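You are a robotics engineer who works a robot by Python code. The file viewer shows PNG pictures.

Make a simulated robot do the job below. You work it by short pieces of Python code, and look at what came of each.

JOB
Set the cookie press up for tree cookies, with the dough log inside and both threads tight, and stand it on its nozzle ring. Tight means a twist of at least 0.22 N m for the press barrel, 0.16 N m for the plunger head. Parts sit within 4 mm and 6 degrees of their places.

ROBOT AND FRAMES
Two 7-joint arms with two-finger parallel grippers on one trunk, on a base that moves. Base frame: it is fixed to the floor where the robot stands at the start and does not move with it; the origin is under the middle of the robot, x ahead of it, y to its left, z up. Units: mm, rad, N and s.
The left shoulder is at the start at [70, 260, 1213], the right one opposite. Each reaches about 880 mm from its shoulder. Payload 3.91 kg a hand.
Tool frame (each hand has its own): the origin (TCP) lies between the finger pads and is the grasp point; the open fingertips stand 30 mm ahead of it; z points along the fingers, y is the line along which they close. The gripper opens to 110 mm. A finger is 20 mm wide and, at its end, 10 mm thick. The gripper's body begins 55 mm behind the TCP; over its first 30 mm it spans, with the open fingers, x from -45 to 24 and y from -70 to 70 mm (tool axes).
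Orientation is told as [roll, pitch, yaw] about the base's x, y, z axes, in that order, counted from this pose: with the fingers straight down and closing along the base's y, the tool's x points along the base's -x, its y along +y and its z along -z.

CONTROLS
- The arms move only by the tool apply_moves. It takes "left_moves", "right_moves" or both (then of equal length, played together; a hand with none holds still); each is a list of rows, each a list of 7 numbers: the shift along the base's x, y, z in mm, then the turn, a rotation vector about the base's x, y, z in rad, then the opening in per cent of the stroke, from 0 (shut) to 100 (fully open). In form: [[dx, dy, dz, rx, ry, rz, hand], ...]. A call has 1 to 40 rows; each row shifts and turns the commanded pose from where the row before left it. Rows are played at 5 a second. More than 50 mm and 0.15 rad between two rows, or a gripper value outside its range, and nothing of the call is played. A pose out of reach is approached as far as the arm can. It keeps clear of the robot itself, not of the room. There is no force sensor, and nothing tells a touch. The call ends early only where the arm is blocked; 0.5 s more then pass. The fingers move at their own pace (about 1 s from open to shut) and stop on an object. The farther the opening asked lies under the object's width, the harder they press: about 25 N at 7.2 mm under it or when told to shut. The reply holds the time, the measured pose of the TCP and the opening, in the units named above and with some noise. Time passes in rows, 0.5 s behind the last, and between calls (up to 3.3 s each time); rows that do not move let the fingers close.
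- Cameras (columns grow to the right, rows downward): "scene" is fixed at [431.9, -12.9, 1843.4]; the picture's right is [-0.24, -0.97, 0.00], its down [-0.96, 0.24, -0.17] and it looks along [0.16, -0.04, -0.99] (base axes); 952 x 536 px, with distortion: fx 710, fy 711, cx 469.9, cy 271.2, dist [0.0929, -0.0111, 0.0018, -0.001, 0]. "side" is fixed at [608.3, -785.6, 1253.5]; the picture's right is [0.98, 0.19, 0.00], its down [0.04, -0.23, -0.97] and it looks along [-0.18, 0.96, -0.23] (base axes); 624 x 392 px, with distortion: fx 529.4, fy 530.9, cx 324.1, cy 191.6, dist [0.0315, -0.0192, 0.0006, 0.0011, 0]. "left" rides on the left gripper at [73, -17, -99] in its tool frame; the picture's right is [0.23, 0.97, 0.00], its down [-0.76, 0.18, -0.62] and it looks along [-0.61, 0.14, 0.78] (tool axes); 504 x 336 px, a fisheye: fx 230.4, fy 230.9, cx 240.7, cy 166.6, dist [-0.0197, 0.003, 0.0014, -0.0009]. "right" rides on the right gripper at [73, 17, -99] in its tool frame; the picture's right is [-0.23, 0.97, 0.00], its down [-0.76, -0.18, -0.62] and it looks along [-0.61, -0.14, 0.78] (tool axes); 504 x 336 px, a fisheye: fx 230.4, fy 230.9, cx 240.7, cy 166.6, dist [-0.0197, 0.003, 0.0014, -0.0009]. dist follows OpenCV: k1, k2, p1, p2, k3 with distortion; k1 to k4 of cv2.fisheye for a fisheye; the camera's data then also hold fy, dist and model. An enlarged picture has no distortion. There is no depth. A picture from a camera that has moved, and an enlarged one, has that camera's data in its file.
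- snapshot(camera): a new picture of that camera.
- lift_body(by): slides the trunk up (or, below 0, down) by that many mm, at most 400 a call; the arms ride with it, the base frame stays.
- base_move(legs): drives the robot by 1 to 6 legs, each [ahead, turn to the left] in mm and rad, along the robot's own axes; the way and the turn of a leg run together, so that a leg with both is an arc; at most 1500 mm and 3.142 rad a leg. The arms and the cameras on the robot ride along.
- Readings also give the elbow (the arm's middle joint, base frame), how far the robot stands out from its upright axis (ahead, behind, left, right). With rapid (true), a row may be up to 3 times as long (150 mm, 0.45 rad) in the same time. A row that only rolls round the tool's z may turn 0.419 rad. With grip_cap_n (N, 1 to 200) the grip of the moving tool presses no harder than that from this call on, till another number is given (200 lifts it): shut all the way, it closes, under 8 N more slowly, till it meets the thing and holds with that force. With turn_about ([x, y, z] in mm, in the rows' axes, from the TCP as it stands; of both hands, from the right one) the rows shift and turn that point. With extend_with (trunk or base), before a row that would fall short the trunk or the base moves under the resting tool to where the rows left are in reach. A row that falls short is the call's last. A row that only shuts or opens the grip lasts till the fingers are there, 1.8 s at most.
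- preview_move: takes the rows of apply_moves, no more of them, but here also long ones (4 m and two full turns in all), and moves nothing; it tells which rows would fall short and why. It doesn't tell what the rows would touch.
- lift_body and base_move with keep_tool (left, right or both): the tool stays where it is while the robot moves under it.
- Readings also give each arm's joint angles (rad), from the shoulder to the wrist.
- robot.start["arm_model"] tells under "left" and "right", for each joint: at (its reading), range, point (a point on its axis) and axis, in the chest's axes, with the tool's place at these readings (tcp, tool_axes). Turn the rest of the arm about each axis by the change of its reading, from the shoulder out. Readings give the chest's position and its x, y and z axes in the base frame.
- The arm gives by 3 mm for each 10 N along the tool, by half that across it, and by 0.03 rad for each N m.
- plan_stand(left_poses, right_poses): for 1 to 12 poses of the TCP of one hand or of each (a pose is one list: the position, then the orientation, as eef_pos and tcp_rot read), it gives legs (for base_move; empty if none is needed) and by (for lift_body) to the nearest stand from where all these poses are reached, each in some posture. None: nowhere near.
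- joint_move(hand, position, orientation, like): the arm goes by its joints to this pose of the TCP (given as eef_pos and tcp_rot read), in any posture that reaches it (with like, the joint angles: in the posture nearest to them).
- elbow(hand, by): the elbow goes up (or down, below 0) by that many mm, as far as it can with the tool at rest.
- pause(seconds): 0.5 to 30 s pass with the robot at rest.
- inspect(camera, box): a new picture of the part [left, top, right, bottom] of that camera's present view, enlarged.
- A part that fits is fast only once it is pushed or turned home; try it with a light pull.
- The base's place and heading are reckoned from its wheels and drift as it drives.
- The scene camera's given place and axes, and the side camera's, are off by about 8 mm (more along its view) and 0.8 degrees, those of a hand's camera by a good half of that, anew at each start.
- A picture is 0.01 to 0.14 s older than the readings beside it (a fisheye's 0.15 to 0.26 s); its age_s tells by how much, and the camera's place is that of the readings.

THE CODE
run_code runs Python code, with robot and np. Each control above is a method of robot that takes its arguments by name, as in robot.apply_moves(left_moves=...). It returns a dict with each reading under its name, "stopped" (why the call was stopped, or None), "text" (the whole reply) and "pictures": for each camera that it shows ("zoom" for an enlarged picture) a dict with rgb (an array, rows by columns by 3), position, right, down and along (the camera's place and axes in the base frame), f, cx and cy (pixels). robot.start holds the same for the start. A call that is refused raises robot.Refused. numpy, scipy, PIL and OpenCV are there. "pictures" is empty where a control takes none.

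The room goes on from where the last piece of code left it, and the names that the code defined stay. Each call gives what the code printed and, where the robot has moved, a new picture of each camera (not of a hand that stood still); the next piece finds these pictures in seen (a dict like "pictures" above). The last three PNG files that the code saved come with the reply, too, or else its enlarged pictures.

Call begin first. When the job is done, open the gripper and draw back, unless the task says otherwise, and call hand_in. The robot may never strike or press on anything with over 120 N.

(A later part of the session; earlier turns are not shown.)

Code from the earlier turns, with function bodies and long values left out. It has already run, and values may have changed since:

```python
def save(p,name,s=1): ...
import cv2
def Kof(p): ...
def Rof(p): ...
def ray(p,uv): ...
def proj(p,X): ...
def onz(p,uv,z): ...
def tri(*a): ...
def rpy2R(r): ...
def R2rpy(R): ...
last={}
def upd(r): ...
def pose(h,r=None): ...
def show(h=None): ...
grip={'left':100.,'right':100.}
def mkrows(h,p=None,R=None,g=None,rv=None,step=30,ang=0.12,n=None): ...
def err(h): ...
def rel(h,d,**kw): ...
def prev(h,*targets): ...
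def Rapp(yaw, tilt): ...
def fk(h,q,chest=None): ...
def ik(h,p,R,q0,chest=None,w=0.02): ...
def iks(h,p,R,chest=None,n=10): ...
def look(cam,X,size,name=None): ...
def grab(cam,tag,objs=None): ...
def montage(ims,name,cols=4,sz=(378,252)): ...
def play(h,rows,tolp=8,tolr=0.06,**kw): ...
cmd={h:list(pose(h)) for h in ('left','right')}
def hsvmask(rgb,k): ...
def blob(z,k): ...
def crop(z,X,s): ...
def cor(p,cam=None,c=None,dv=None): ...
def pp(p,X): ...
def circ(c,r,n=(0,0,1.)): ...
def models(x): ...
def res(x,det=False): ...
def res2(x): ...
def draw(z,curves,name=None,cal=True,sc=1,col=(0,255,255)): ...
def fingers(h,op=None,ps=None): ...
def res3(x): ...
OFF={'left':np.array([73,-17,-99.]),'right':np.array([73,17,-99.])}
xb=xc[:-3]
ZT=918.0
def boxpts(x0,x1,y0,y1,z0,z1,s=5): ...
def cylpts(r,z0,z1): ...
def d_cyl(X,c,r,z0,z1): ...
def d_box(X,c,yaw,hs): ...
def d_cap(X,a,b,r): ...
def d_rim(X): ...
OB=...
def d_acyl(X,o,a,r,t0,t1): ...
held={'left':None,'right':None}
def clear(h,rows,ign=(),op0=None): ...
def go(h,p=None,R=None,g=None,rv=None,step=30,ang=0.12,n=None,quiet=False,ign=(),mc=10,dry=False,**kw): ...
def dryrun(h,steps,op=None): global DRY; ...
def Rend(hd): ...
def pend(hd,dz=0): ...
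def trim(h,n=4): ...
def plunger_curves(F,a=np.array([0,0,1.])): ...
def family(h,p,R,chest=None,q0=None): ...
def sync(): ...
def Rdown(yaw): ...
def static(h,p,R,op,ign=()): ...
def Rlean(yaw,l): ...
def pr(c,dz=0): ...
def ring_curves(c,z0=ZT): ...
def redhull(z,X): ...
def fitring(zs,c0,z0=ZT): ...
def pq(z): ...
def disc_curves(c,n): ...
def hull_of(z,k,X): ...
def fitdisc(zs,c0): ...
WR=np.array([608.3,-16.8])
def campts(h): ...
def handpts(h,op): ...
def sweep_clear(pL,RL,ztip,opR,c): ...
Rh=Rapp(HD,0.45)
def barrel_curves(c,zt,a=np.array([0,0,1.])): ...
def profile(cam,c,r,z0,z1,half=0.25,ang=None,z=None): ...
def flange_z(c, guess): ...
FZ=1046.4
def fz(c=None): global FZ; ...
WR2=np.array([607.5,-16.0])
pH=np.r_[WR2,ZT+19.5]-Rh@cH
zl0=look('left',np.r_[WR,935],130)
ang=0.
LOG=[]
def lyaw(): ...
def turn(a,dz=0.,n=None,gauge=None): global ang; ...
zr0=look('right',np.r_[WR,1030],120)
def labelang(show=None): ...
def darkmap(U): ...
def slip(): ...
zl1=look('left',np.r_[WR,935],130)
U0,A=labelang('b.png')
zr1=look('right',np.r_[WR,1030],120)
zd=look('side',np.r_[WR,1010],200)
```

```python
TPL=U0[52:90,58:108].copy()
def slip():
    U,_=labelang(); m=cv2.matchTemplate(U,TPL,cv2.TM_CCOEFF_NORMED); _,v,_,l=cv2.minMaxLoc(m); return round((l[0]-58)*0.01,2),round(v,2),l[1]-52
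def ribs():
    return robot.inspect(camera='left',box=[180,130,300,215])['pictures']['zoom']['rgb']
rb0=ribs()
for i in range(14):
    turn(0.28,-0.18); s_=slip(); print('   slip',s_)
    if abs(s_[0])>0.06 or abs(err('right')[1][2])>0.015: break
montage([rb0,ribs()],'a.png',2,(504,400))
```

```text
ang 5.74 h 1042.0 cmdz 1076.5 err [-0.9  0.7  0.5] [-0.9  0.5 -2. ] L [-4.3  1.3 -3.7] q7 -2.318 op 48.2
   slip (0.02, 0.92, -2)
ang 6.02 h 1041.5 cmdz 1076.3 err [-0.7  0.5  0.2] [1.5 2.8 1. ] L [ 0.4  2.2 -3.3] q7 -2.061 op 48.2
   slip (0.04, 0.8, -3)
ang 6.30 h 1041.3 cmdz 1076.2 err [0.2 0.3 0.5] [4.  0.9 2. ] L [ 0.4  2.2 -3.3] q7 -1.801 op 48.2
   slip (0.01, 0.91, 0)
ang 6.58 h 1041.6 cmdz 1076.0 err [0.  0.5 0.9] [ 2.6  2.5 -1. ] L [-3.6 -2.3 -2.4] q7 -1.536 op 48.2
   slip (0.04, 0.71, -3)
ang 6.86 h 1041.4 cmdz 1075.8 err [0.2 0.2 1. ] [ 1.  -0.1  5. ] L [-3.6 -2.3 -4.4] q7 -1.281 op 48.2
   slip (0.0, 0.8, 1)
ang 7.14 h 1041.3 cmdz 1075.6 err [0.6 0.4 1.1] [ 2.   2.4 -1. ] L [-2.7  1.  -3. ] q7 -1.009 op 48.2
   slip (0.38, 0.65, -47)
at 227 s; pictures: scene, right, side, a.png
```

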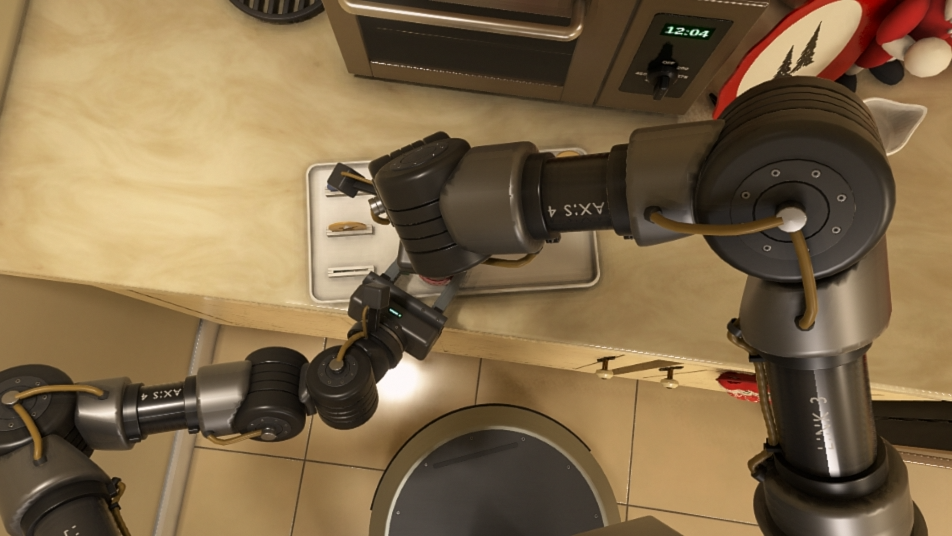

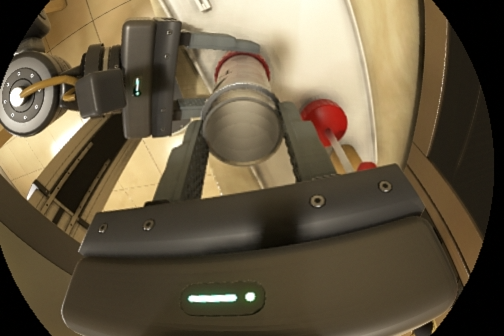

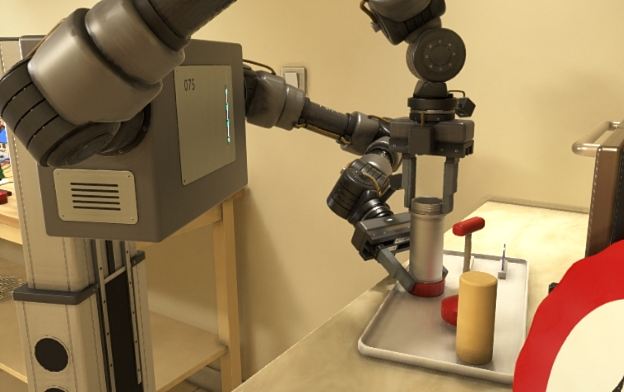

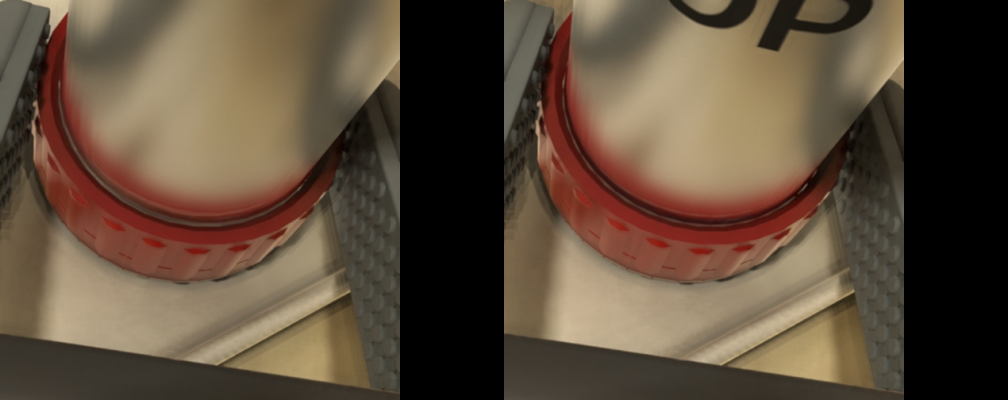

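```python
US=[]
def slip():
    U,_=labelang(); US.append(U); m=cv2.matchTemplate(U[46:97],TPL,cv2.TM_CCOEFF_NORMED); _,v,_,l=cv2.minMaxLoc(m); return round((l[0]-58)*0.01,2),round(v,2),l[1]-6
print(slip())
for i in range(10):
    turn(0.28,-0.15); s_=slip(); print('   slip',s_)
    if (abs(s_[0])>0.08 and s_[1]>0.6) or abs(err('right')[1][2])>0.015: break
montage([np.dstack([np.clip(u,0,255).astype(np.uint8)]*3) for u in US],'b.png',4,(442,232))
montage([rb0,ribs()],'a.png',2,(504,400))
```

```text
(0.0, 0.65, 2)
ang 7.42 h 1041.3 cmdz 1075.5 err [0.2 0.  0.7] [4. 2. 2.] L [ 0.8 -1.1 -2.9] q7 -0.745 op 48.2
   slip (0.6, 0.54, 7)
ang 7.70 h 1041.5 cmdz 1075.3 err [0.4 0.4 0.9] [ 1.4 -0.2  6. ] L [-3.7 -3.6 -4.6] q7 -0.483 op 48.2
   slip (0.01, 0.61, 1)
ang 7.98 h 1041.5 cmdz 1075.2 err [0.6 1.1 1.6] [ 3.5 -0.8  3. ] L [-3.9 -2.  -4.3] q7 -0.216 op 48.2
   slip (0.04, 0.66, -5)
ang 8.26 h 1041.6 cmdz 1075.0 err [0.2 1.5 1.9] [ 1.2 -1.9  0. ] L [-5.4 -3.4 -4.3] q7 0.061 op 48.2
   slip (0.01, 0.85, 1)
ang 8.54 h 1040.7 cmdz 1074.9 err [ 0.5 -0.1  0.1] [0.2 1.  0.8] L [-2.8 -0.3 -3.2] q7 0.323 op 48.2
   slip (-0.01, 0.91, 2)
ang 8.82 h 1040.7 cmdz 1074.7 err [-0.6  0.7  1.2] [ 0.8 -4.9 -1.2] L [-3.3 -5.5 -5. ] q7 0.597 op 48.2
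   slip (0.01, 0.81, -1)
ang 9.10 h 1041.1 cmdz 1074.6 err [-0.1  1.2  0.9] [0.7 0.7 2.8] L [-4.2 -1.7 -5.2] q7 0.881 op 48.2
   slip (-0.32, 0.61, 2)
at 233 s; pictures: scene, right, side, b.png, a.png
```

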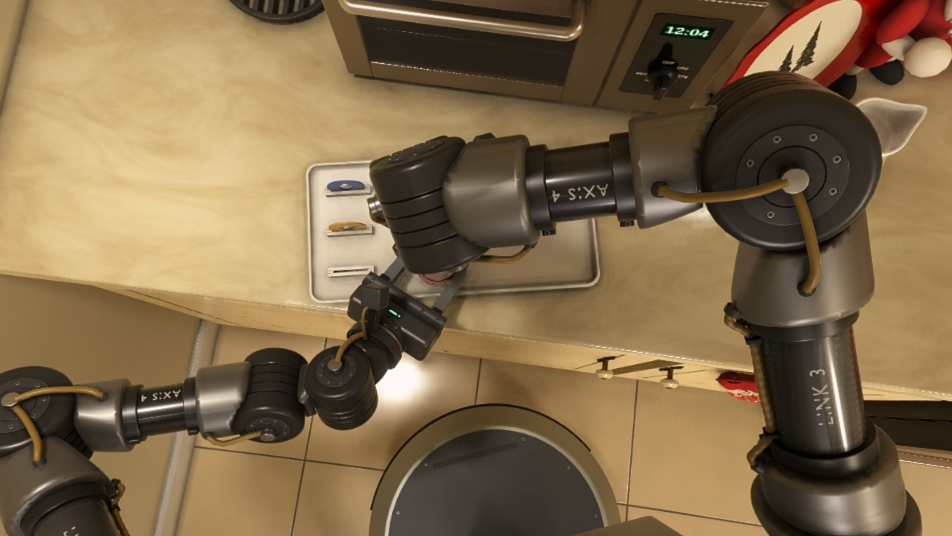

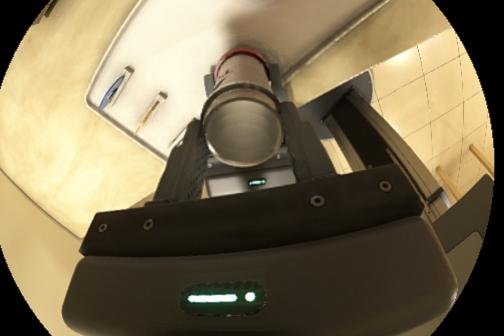

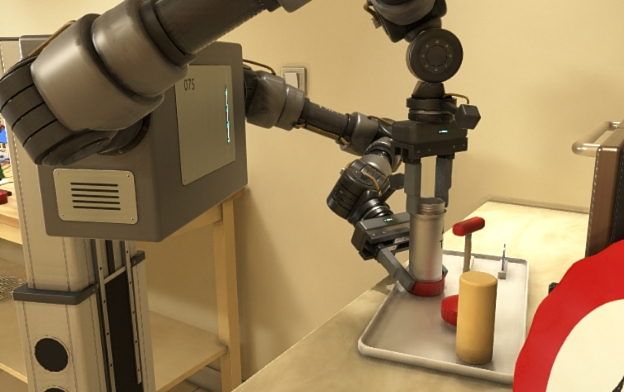

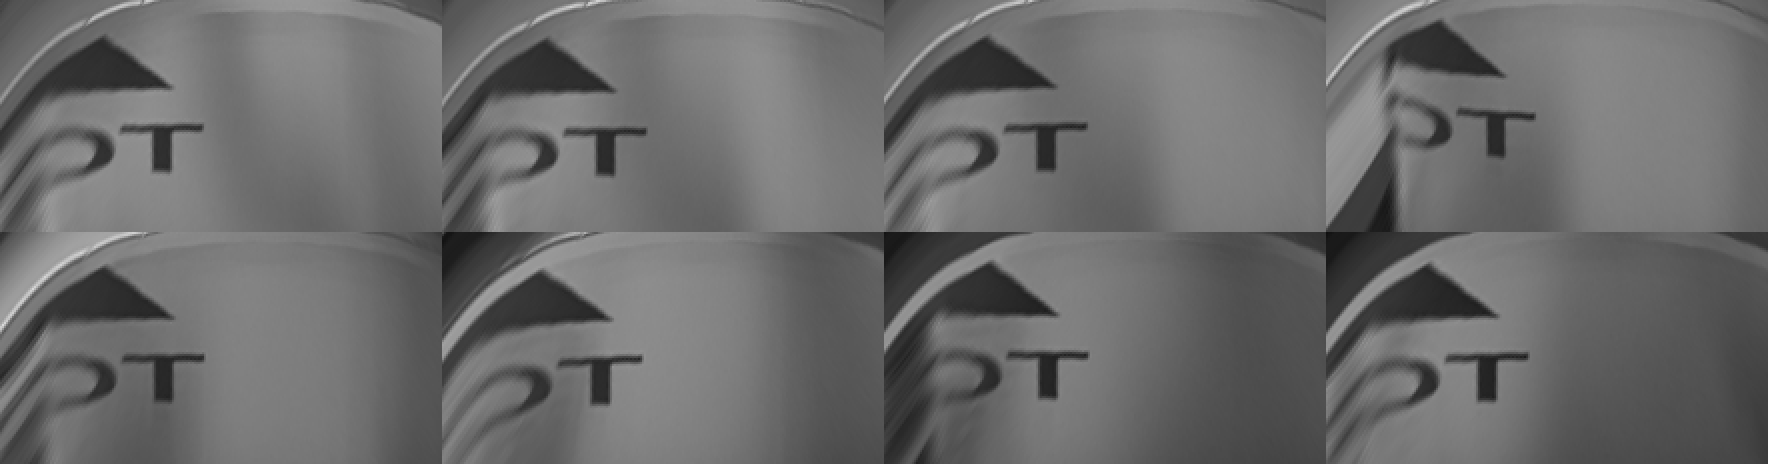

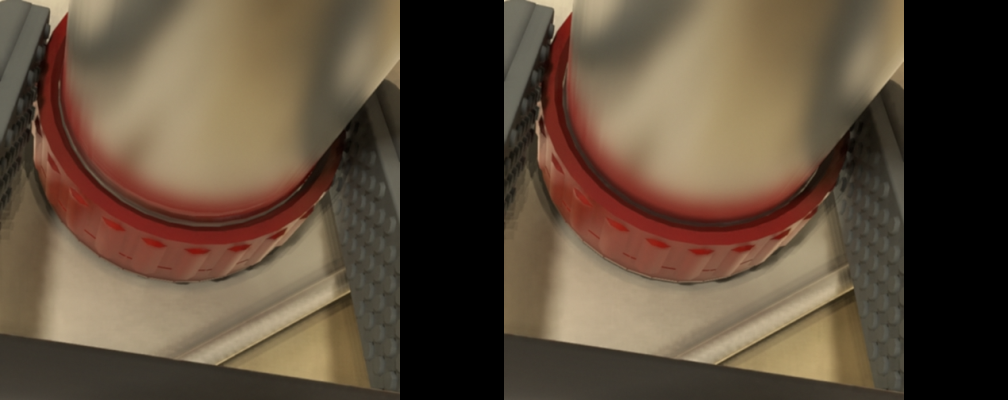

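```python
def binm(U):
    bg=cv2.morphologyEx(U,cv2.MORPH_CLOSE,np.ones((15,15),np.uint8)); return cv2.GaussianBlur((U<0.68*bg).astype(np.float32),(0,0),1.2)
TPLb=binm(U0)[54:88,58:108]
def slipU(U):
    m=cv2.matchTemplate(binm(U)[46:97],TPLb,cv2.TM_CCOEFF_NORMED); _,v,_,l=cv2.minMaxLoc(m); return round((l[0]-58)*0.01,2),round(v,2),l[1]-8
print([slipU(u) for u in US])
def slip():
    U,_=labelang(); US.append(U); return slipU(U)
US=[]; RB=[rb0]
for i in range(8):
    turn(0.21,-0.14); s_=slip(); print('   slip',s_); RB.append(ribs())
    if abs(s_[0])>0.08 or abs(err('right')[1][2])>0.015 or last['right_joint angles'][6]>2.6: break
montage([np.dstack([np.clip(u,0,255).astype(np.uint8)]*3) for u in US],'b.png',4,(442,232))
montage(RB,'a.png',5,(360,360))
```

```text
[(0.0, 0.98, 2), (0.01, 0.98, 3), (0.01, 0.98, 1), (0.05, 0.93, -5), (0.01, 0.99, 1), (-0.01, 0.99, 2), (0.01, 0.97, -1), (0.0, 0.98, 0)]
ang 9.31 h 1040.5 cmdz 1074.4 err [-0.3  1.2  1. ] [ 0.3 -2.2 15.8] L [ -5.7  -0.1 -13.7] q7 1.068 op 48.2
   slip (0.0, 0.98, 2)
at 234 s; pictures: scene, right, side, b.png, a.png
```

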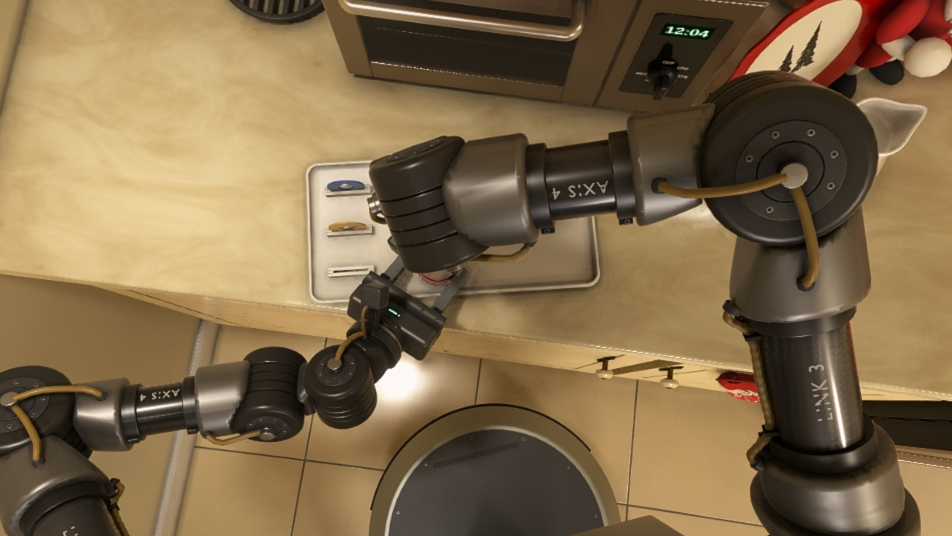

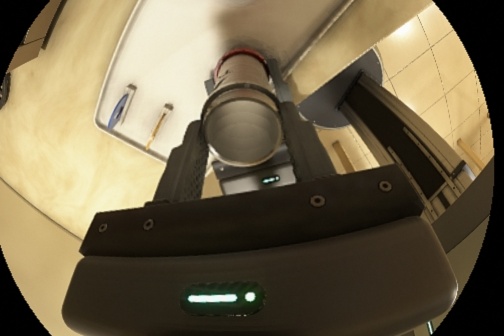

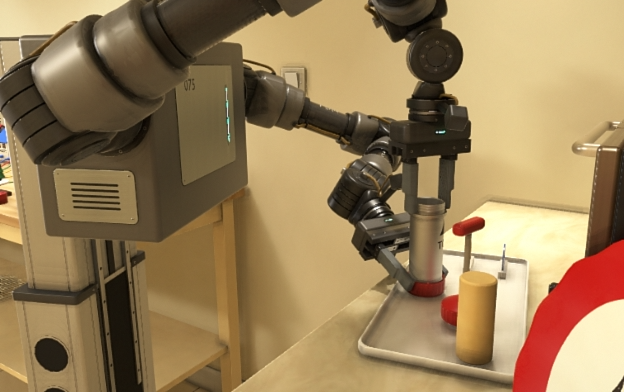

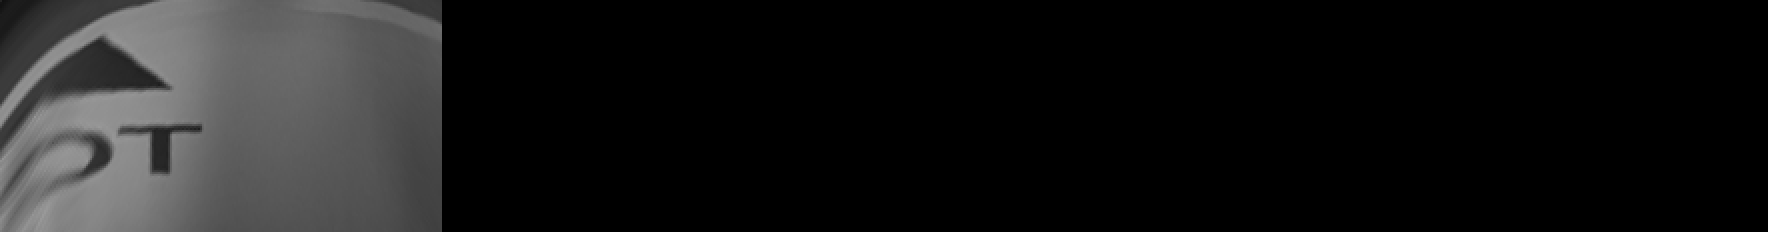

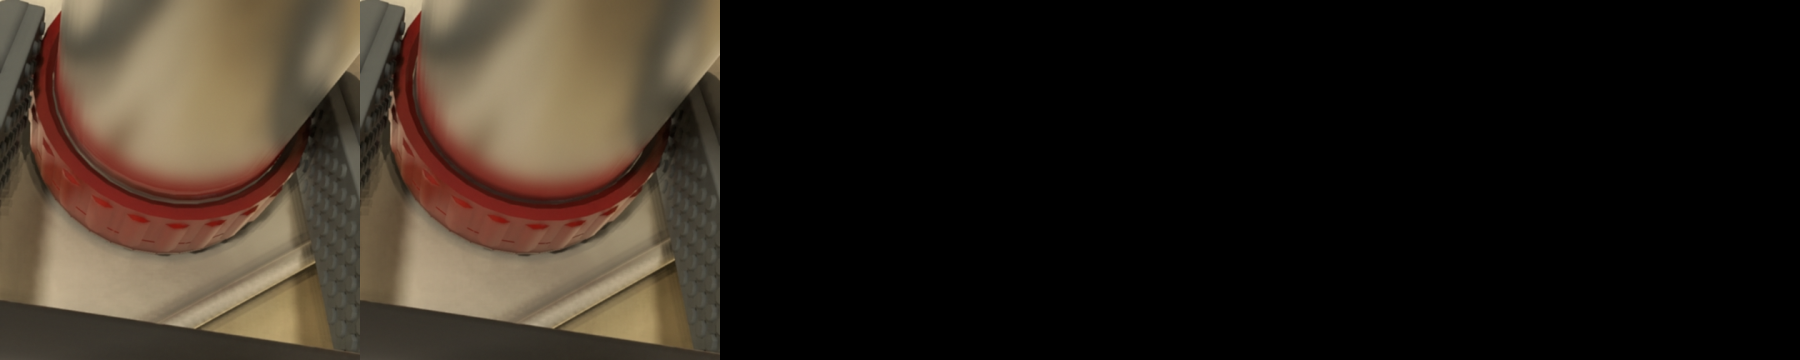

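```python
for a in(0.02,0.02):
    turn(a); print('   slip',slip())
upd(robot.pause(seconds=1)); print(err('right')[1]*1e3,lyaw()*1e3)
montage([rb0,ribs()],'a.png',2,(504,400))
```

```text
ang 9.33 h 1040.7 cmdz 1074.4 err [-1.2  1.6  0.8] [-0.6  0.8 16.8] L [ -6.6   0.8 -14.4] q7 1.086 op 48.2
   slip (0.0, 0.98, 1)
ang 9.35 h 1040.6 cmdz 1074.4 err [-1.   1.5  0.9] [ 0.8  0.5 14.8] L [ -8.4  -0.3 -14.3] q7 1.107 op 48.6
   slip (-0.01, 0.98, 2)
[-1.38   0.309 10.814] [ -7.239   1.423 -13.212]
at 235 s; pictures: scene, side, a.png
```

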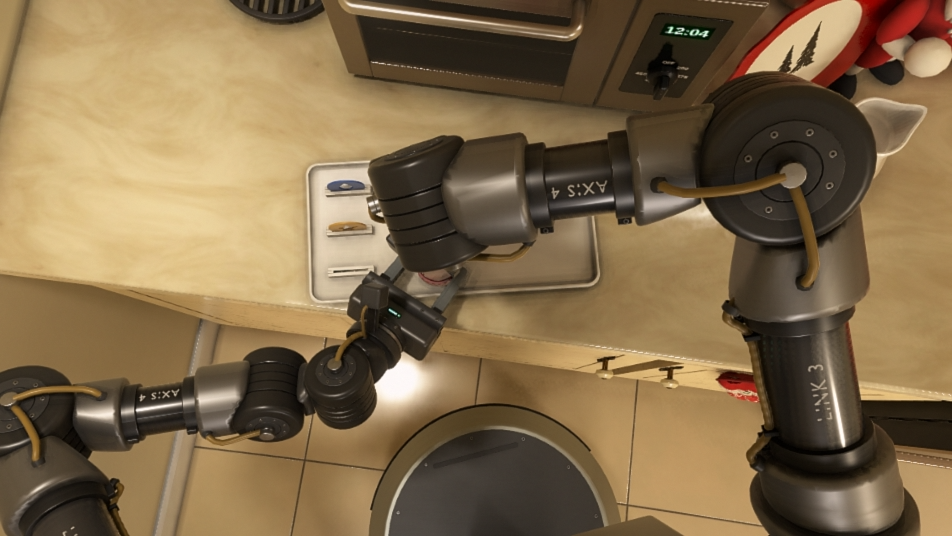

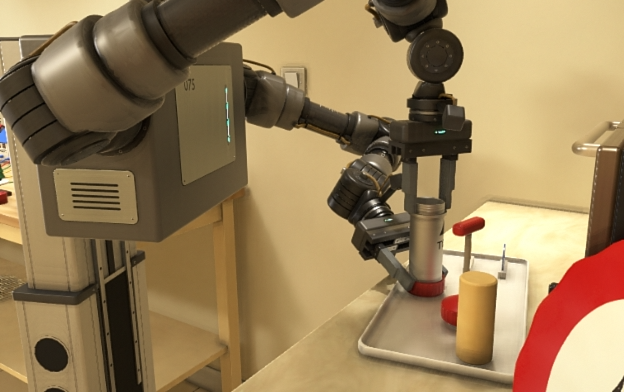

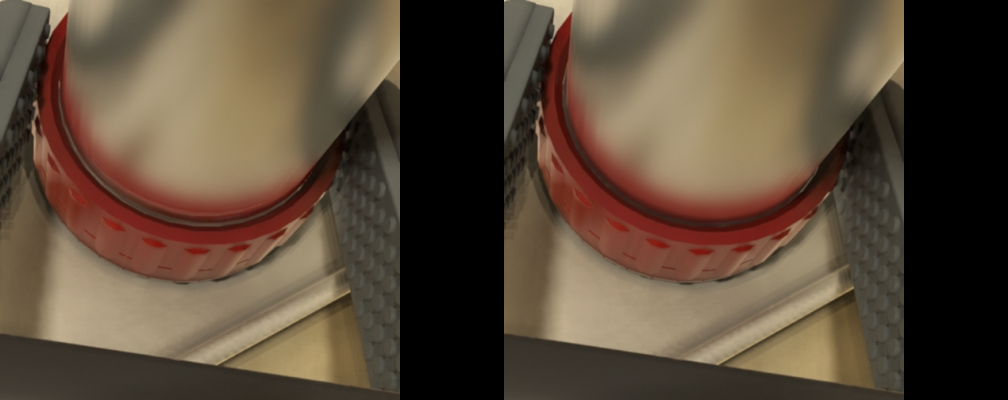

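```python
s0=look('side',np.r_[WR,1000],70)
for a in(0.05,0.05,0.05):
    turn(a); print('   slip',slip())
s1=look('side',np.r_[WR,1000],70)
montage([s0['rgb'],s1['rgb'],rb0,ribs()],'a.png',2,(624,388))
```

```text
ang 9.40 h 1040.7 cmdz 1074.4 err [-0.7  1.4  1. ] [-1.4  0.4 13.8] L [ -7.8   2.  -15. ] q7 1.154 op 48.6
   slip (-0.04, 0.97, -4)
ang 9.45 h 1040.7 cmdz 1074.4 err [-0.7  1.1  0.5] [-3.6  0.4 10.8] L [ -8.6   1.3 -13. ] q7 1.201 op 49.2
   slip (-0.04, 0.94, -8)
ang 9.50 h 1039.9 cmdz 1074.4 err [-1.1  1.  -0. ] [-1.7  1.4 11.8] L [ -5.9   1.5 -11.4] q7 1.26 op 49.3
   slip (-0.14, 0.98, -2)
at 238 s; pictures: scene, right, side, a.png
```

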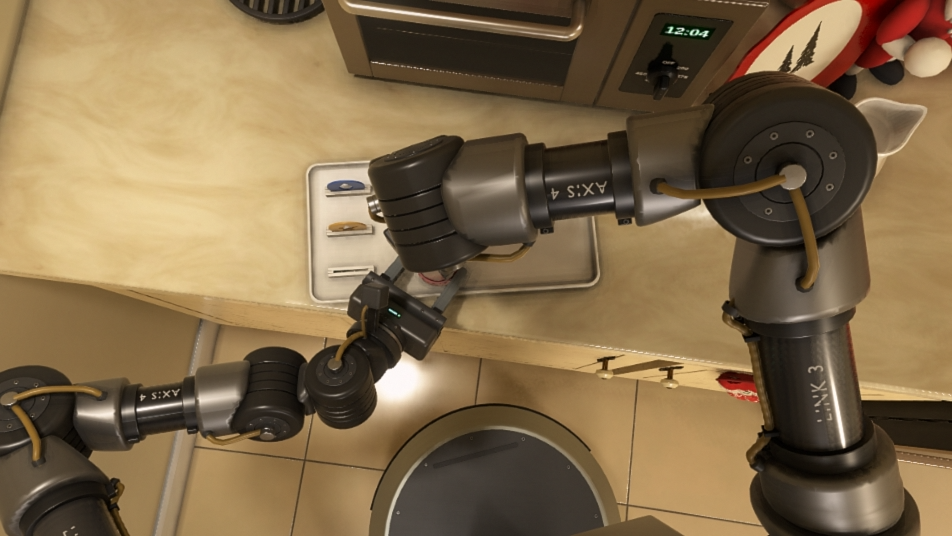

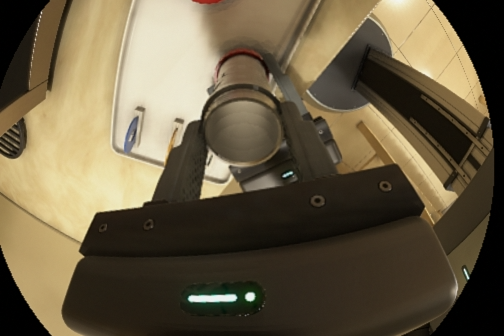

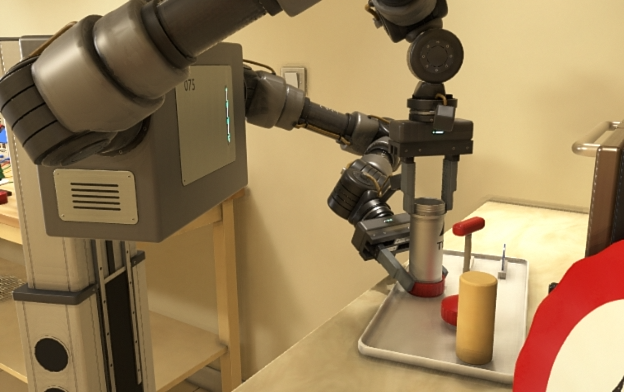

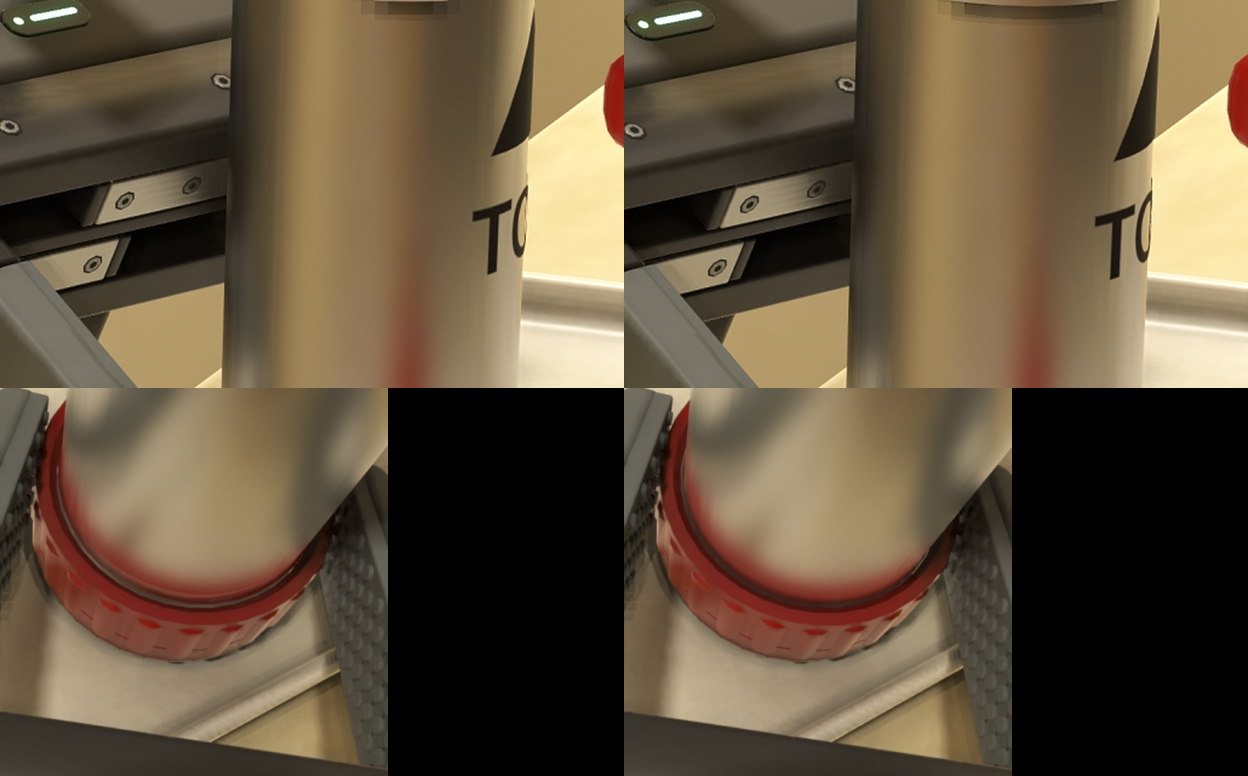

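```python
go('right',g=0,mc=-20,grip_cap_n=16)
for a in(0.04,0.04,0.04):
    turn(a); print('   slip',slip())
s2=look('side',np.r_[WR,1000],70); rb2=ribs()
go('right',g=56,mc=-20,n=2)
upd(robot.pause(seconds=0.6)); print('released',err('right')[1]*1e3,lyaw()*1e3,fz(WR2))
rel('right',[0,0,40],step=10,mc=3)
montage([s1['rgb'],s2['rgb'],rb0,rb2],'a.png',2,(624,388))
```

```text
right at [ 606.8  -15.8 1074.9] err [-1.    1.    0.47] [-0.002  0.001  0.012] open 49.3 q [ 2.094  0.033 -1.868  1.71  -1.223  0.482  1.258] [(50.1, ('body', 'other')), (50.3, ('finger', 'other'))]
ang 9.54 h 1040.7 cmdz 1074.4 err [ 0.3  0.1 -0.4] [-6.1  1.9 15.8] L [-10.4   3.2 -12.4] q7 1.293 op 49.5
   slip (-0.12, 0.9, -8)
ang 9.58 h 1040.4 cmdz 1074.4 err [ 0.1 -0.1 -0.3] [-1.9  2.5 10.8] L [ -9.    4.6 -12.4] q7 1.342 op 49.8
   slip (-0.22, 0.97, 6)
ang 9.62 h 1040.4 cmdz 1074.4 err [ 0.3 -0.1 -0.7] [-2.8  2.3 14.8] L [ -8.9   5.9 -10.2] q7 1.375 op 49.9
   slip (-0.23, 0.97, 4)
right at [ 607.8  -16.7 1074.4] err [ 0.    0.1  -0.03] [-0.002  0.002  0.004] open 61.5 q [ 2.098  0.035 -1.868  1.709 -1.222  0.485  1.388] [(47.3, ('finger', 'other')), (48.5, ('body', 'other'))]
released [-1.532  1.629  3.814] [-3.507 -0.987 -4.197] 1040.2
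right at [ 607.5  -16.7 1114.8] err [-0.3   0.1   0.37] [-0.002  0.002  0.004] open 61.5 q [ 2.201  0.03  -1.894  1.684 -1.196  0.592  1.37 ] [(49.3, ('finger', 'other')), (57.1, ('body', 'other'))]
at 243 s; pictures: scene, right, side, a.png
```

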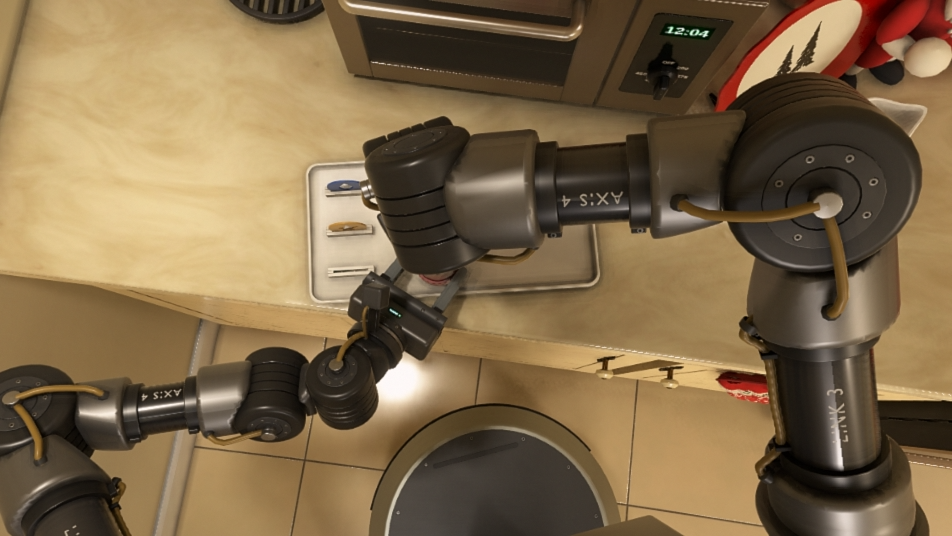

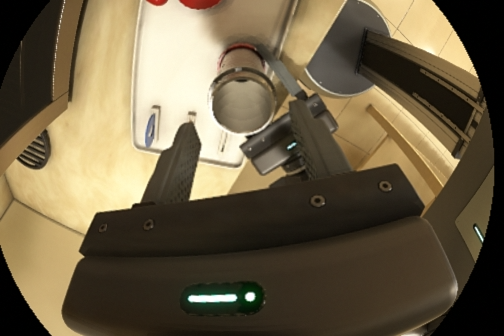

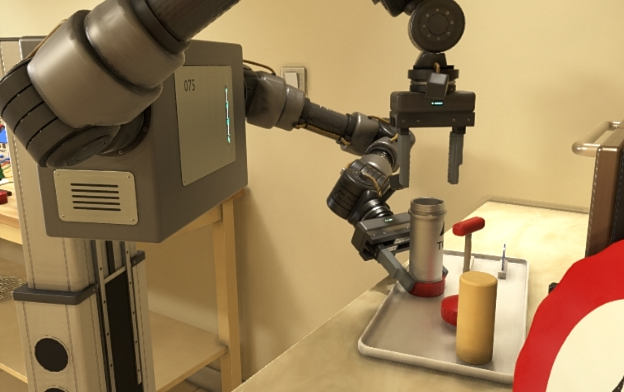

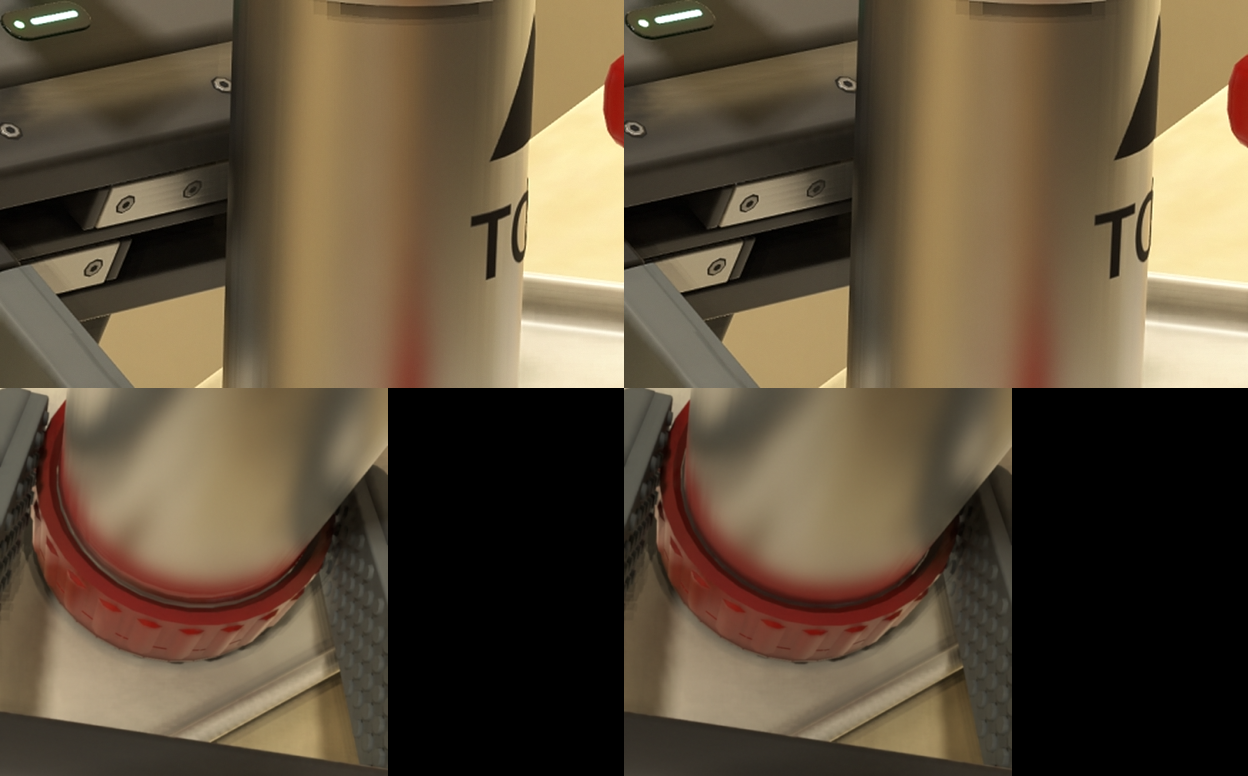

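```python
go('right',rv=[0,0,0.33],mc=3)
rel('right',[0,0,-40],step=10,mc=3)
go('right',g=0,mc=-20,grip_cap_n=25); go('right',g=0,mc=-20)
print('base',slip())
for a in(0.02,0.03,0.04,0.05,0.05):
    turn(a); print('   slip',slip())
s3=look('side',np.r_[WR,1000],70); rb3=ribs()
go('right',g=56,mc=-20,n=2)
upd(robot.pause(seconds=0.6)); print('released',err('right')[1]*1e3,lyaw()*1e3,fz(WR2))
rel('right',[0,0,50],step=10,mc=3)
montage([s2['rgb'],s3['rgb'],rb0,rb3],'a.png',2,(624,388))
```

```text
right at [ 608.9  -16.6 1113.8] err [ 1.1   0.2  -0.63] [-0.002  0.005  0.002] open 61.5 q [ 2.218  0.021 -1.927  1.684 -1.157  0.611  1.052] [(55.5, ('finger', 'other')), (82.7, ('finger', 'phandle'))]
right at [ 607.3  -18.6 1074.9] err [-0.5  -1.8   0.47] [-0.001  0.005 -0.   ] open 61.5 q [ 2.149  0.023 -1.955  1.728 -1.114  0.518  1.094] [(51.3, ('body', 'other')), (58.6, ('finger', 'other'))]
right at [ 606.6  -18.5 1074.7] err [-1.2  -1.7   0.27] [ 0.002  0.    -0.   ] open 48.4 q [ 2.149  0.028 -1.951  1.737 -1.112  0.51   1.096] [(51.3, ('body', 'other')), (58.6, ('finger', 'other'))]
right at [ 606.7  -18.6 1074.7] err [-1.1  -1.8   0.27] [ 0.002  0.    -0.   ] open 48.4 q [ 2.149  0.028 -1.951  1.737 -1.112  0.51   1.096] [(51.3, ('body', 'other')), (55.7, ('finger', 'other'))]
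base (0.05, 0.97, -8)
ang 9.64 h 1040.4 cmdz 1074.4 err [-0.9 -1.5  0.8] [ 1.4 -0.3  7.8] L [-0.4 -2.8 -8. ] q7 1.107 op 48.4
   slip (0.04, 0.96, -8)
ang 9.67 h 1040.2 cmdz 1074.4 err [-1.  -1.1 -0. ] [ 1.4 -0.3  8.8] L [-1.4 -3.2 -9.9] q7 1.136 op 48.1
   slip (0.03, 0.73, -8)
ang 9.71 h 1040.4 cmdz 1074.4 err [-0.7 -0.9 -0. ] [ 3.6 -0.2 18.8] L [ -3.6  -2.3 -16.4] q7 1.164 op 48.1
   slip (0.03, 0.96, -6)
ang 9.76 h 1040.4 cmdz 1074.4 err [-0.6 -0.8 -0. ] [ 1.8  0.9 17.8] L [ -6.3   0.5 -21.5] q7 1.211 op 48.1
   slip (0.02, 0.97, -6)
ang 9.81 h 1040.8 cmdz 1074.4 err [-1.   0.5  0.4] [ 2.7 -1.  22.8] L [ -7.9  -2.2 -17.7] q7 1.257 op 48.1
   slip (-0.01, 0.99, -4)
right at [ 607.6  -16.5 1075.7] err [-0.2   0.3   1.27] [0.002 0.001 0.006] open 61.9 q [ 2.133  0.028 -1.925  1.724 -1.147  0.504  1.269] [(50.3, ('body', 'other')), (50.8, ('finger', 'other'))]
released [1.816 0.838 5.815] [-3.919 -1.999 -1.297] 1040.1
right at [ 607.5  -15.5 1125.3] err [-0.3   1.3   0.87] [0.002 0.001 0.006] open 61.9 q [ 2.231  0.024 -1.908  1.672 -1.178  0.625  1.223] [(53.9, ('finger', 'other')), (58.6, ('body', 'other'))]
at 253 s; pictures: scene, right, side, a.png
```

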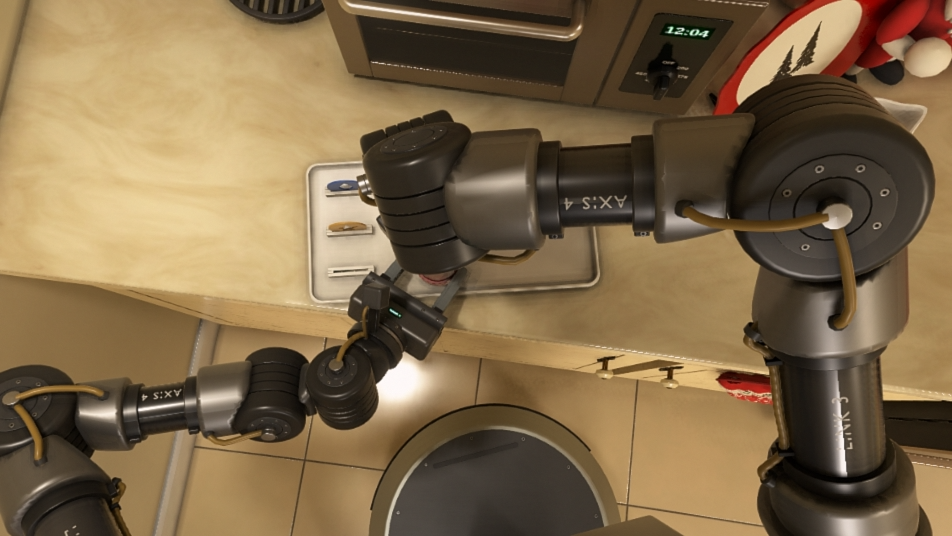

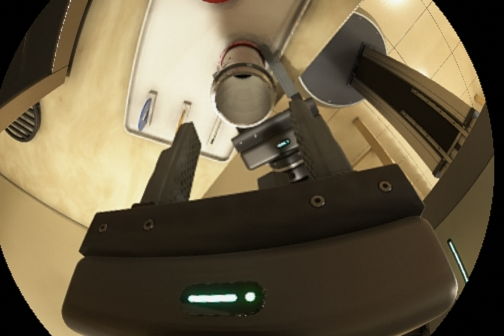

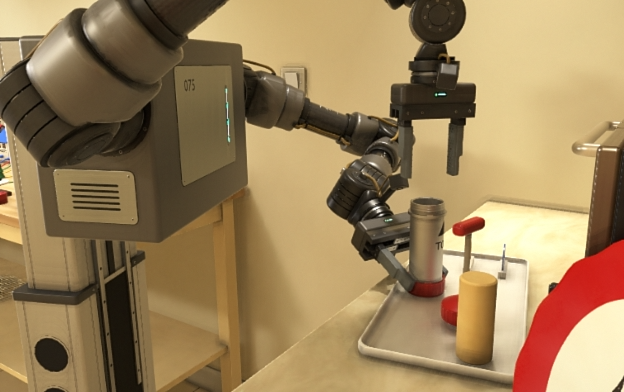

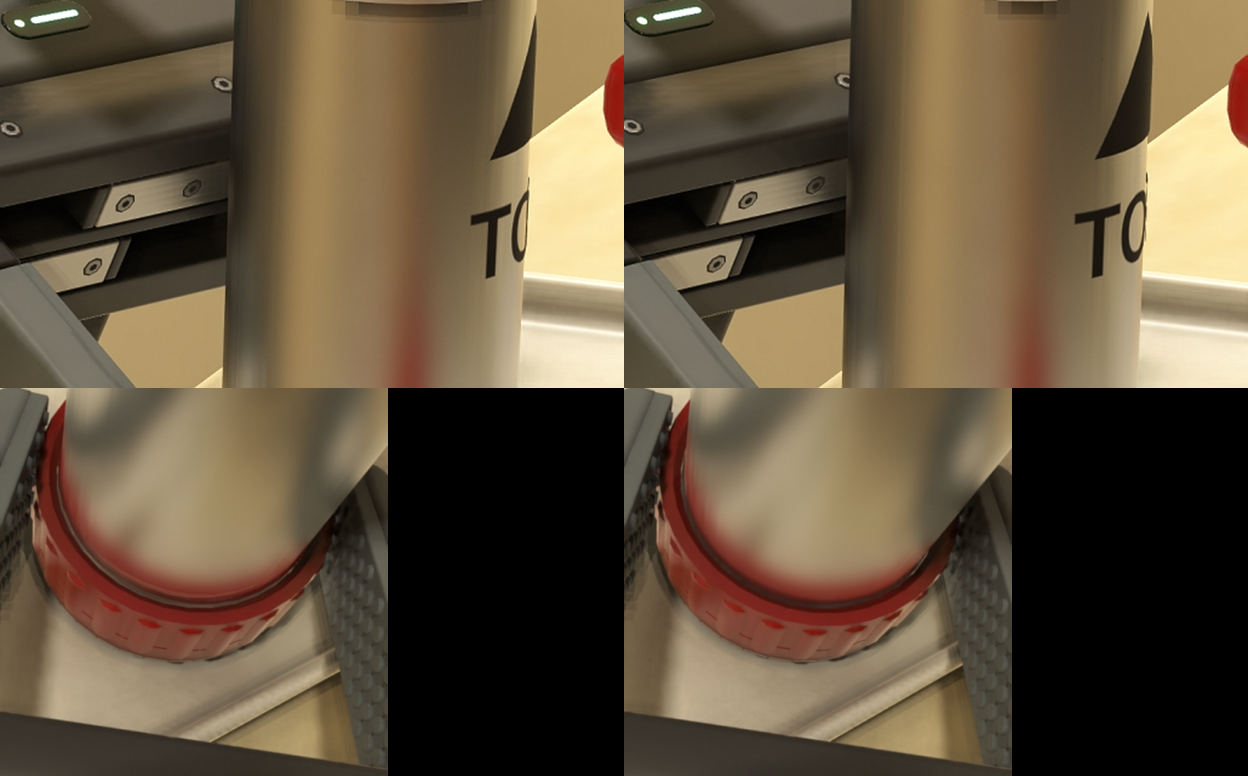

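```python
WB=np.array([607.8,-16.5]); ZTOP=1058.2
OB['barrel']=lambda X:d_cyl(X,WB,28,ZT,ZTOP)
DO=xb[41:43].copy(); ZD=ZT+100.5
Rd=Rdown(-0.45)
cur=R2rpy(cmd['right'][1])[2]; print(cur)
steps=[dict(p=[600,-100,1160]),dict(rv=[0,0,2.0]),dict(p=[630,-190,1140],R=Rd),dict(p=np.r_[DO,1090]),dict(p=np.r_[DO,ZD+16],ign=('dough',)),dict(p=np.r_[DO,ZD+40],ign=('dough',)),dict(p=[610,-200,1110],ign=('dough',)),dict(p=[590,-190,1205],ign=('dough',)),dict(p=np.r_[WB,1200]),dict(p=np.r_[WB,1092],ign=('barrel',))]
dryrun('right',steps,op=56)
```

```text
2.0001853071795863
dry [(40.7, ('finger', 'barrel')), (66.5, ('finger', 'phandle')), (72.7, ('finger', 'other')), (86.1, ('finger', 'prod'))]
dry [(67.1, ('finger', 'phandle')), (73.7, ('finger', 'barrel')), (84.4, ('finger', 'prod')), (106.9, ('body', 'ovenh'))]
dry [(46.4, ('finger', 'phandle')), (67.3, ('body', 'ovenh')), (68.6, ('finger', 'prod')), (79.4, ('finger', 'barrel'))]
dry [(19.3, ('finger', 'phandle')), (22.0, ('body', 'ovenh')), (39.7, ('finger', 'prod')), (41.6, ('finger', 'dough'))]
dry [(22.0, ('body', 'ovenh')), (22.9, ('finger', 'phandle')), (26.3, ('body', 'phandle')), (31.6, ('finger', 'prod'))]
dry [(22.1, ('body', 'ovenh')), (22.9, ('finger', 'phandle')), (31.6, ('finger', 'prod')), (38.1, ('body', 'phandle'))]
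dry [(10.4, ('finger', 'phandle')), (28.0, ('body', 'ovenh')), (31.7, ('finger', 'prod')), (55.2, ('body', 'phandle'))]
dry [(33.9, ('finger', 'phandle')), (64.5, ('finger', 'prod')), (79.8, ('body', 'ovenh')), (107.2, ('finger', 'ovenh'))]
dry [(99.4, ('finger', 'other')), (111.6, ('finger', 'phandle')), (111.8, ('finger', 'barrel')), (130.5, ('finger', 'prod'))]
dry [(43.3, ('finger', 'other')), (72.6, ('body', 'other')), (77.7, ('finger', 'phandle')), (84.5, ('finger', 'prod'))]
every row is in reach
at 253 s; pictures: scene, side
```

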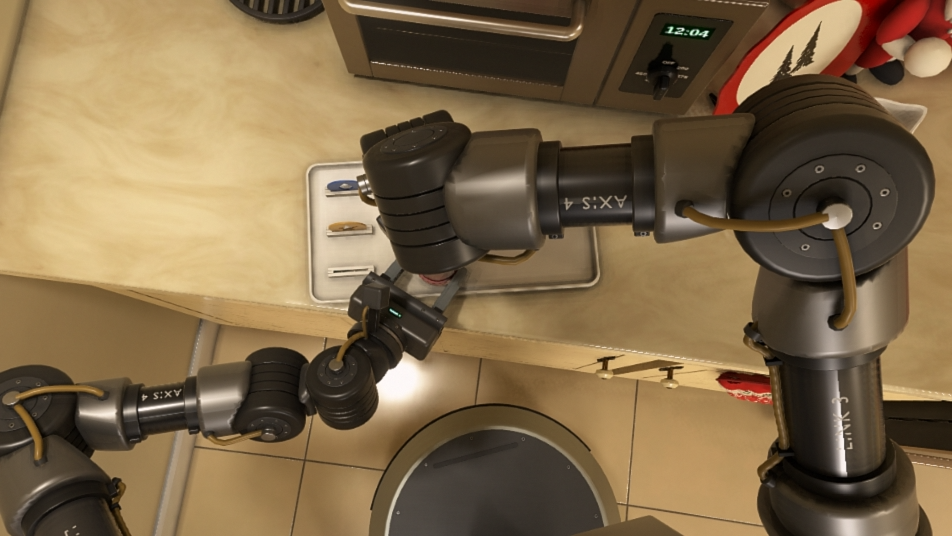

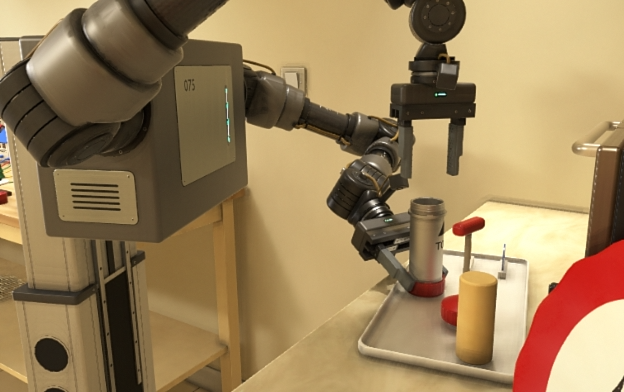

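```python
Rd=Rlean(-0.4,0.15); cT=np.array([1.0,0,16.])
def pd(c,ztop): return np.r_[c,ztop]-Rd@cT
go('right',[600,-100,1165],g=50)
go('right',rv=[0,0,2.0],ang=0.3)
go('right',[620,-210,1150],Rd)
go('right',pd(DO,ZD+60),step=15)
trim('right')
go('right',pd(DO,ZD+20),Rd,step=12,mc=3)
trim('right')
def dough_curves(c,zt): return [circ(np.r_[c,zt],19.3)[::2],circ(np.r_[c,zt-2],21.1)[::2],circ(np.r_[c,zt-98.5],21.1)[::2]]
cv=dough_curves(DO,ZD)+fingers('right',ps=cmd['right'])
draw(look('right',np.r_[DO,ZD],150),cv,'a.png',sc=1.5); draw(look('side',np.r_[DO,ZD],110),cv,'b.png',sc=1.5)
```

```text
right at [ 600.6  -98.1 1164.7] err [ 0.6  1.9 -0.3] [0.002 0.001 0.006] open 55.0 q [ 2.332  0.229 -1.927  1.819 -1.218  0.675  1.143] [(41.3, ('finger', 'barrel')), (68.4, ('finger', 'phandle'))]
right at [ 600.  -100.2 1164.4] err [ 0.  -0.2 -0.6] [-0.002  0.005  0.005] open 55.0 q [ 2.449  0.182 -2.129  1.845 -0.977  0.737 -0.798] [(72.1, ('finger', 'phandle')), (78.7, ('finger', 'barrel'))]
right at [ 619.9 -209.6 1150.3] err [-0.1  0.4  0.3] [0.001 0.004 0.008] open 55.0 q [ 2.491  0.382 -2.246  1.991 -1.044  0.52  -2.84 ] [(59.9, ('finger', 'phandle')), (82.0, ('finger', 'prod'))]
right at [ 664.4 -198.3 1095.5] err [-0.576  0.446  1.03 ] [-0.002  0.006  0.003] open 55.0 q [ 2.328  0.316 -2.286  1.857 -1.004  0.426 -2.883] [(24.1, ('finger', 'phandle')), (33.3, ('body', 'ovenh'))]
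trim [-1.026 -0.229  0.405 -0.002  0.004  0.005] sd [0.779 0.277 0.466 0.    0.    0.   ]
right at [ 666.3 -195.8 1053.4] err [ 1.324  2.946 -1.07 ] [ 0.006 -0.004 -0.004] open 55.0 q [ 2.244  0.318 -2.293  1.883 -0.972  0.319 -2.843] [(8.3, ('finger', 'dough')), (17.9, ('finger', 'phandle'))]
trim [ 0.999  1.996 -0.77   0.006 -0.004 -0.004] sd [0.327 1.254 0.464 0.    0.001 0.   ]
at 266 s; pictures: scene, right, side, a.png, b.png
```

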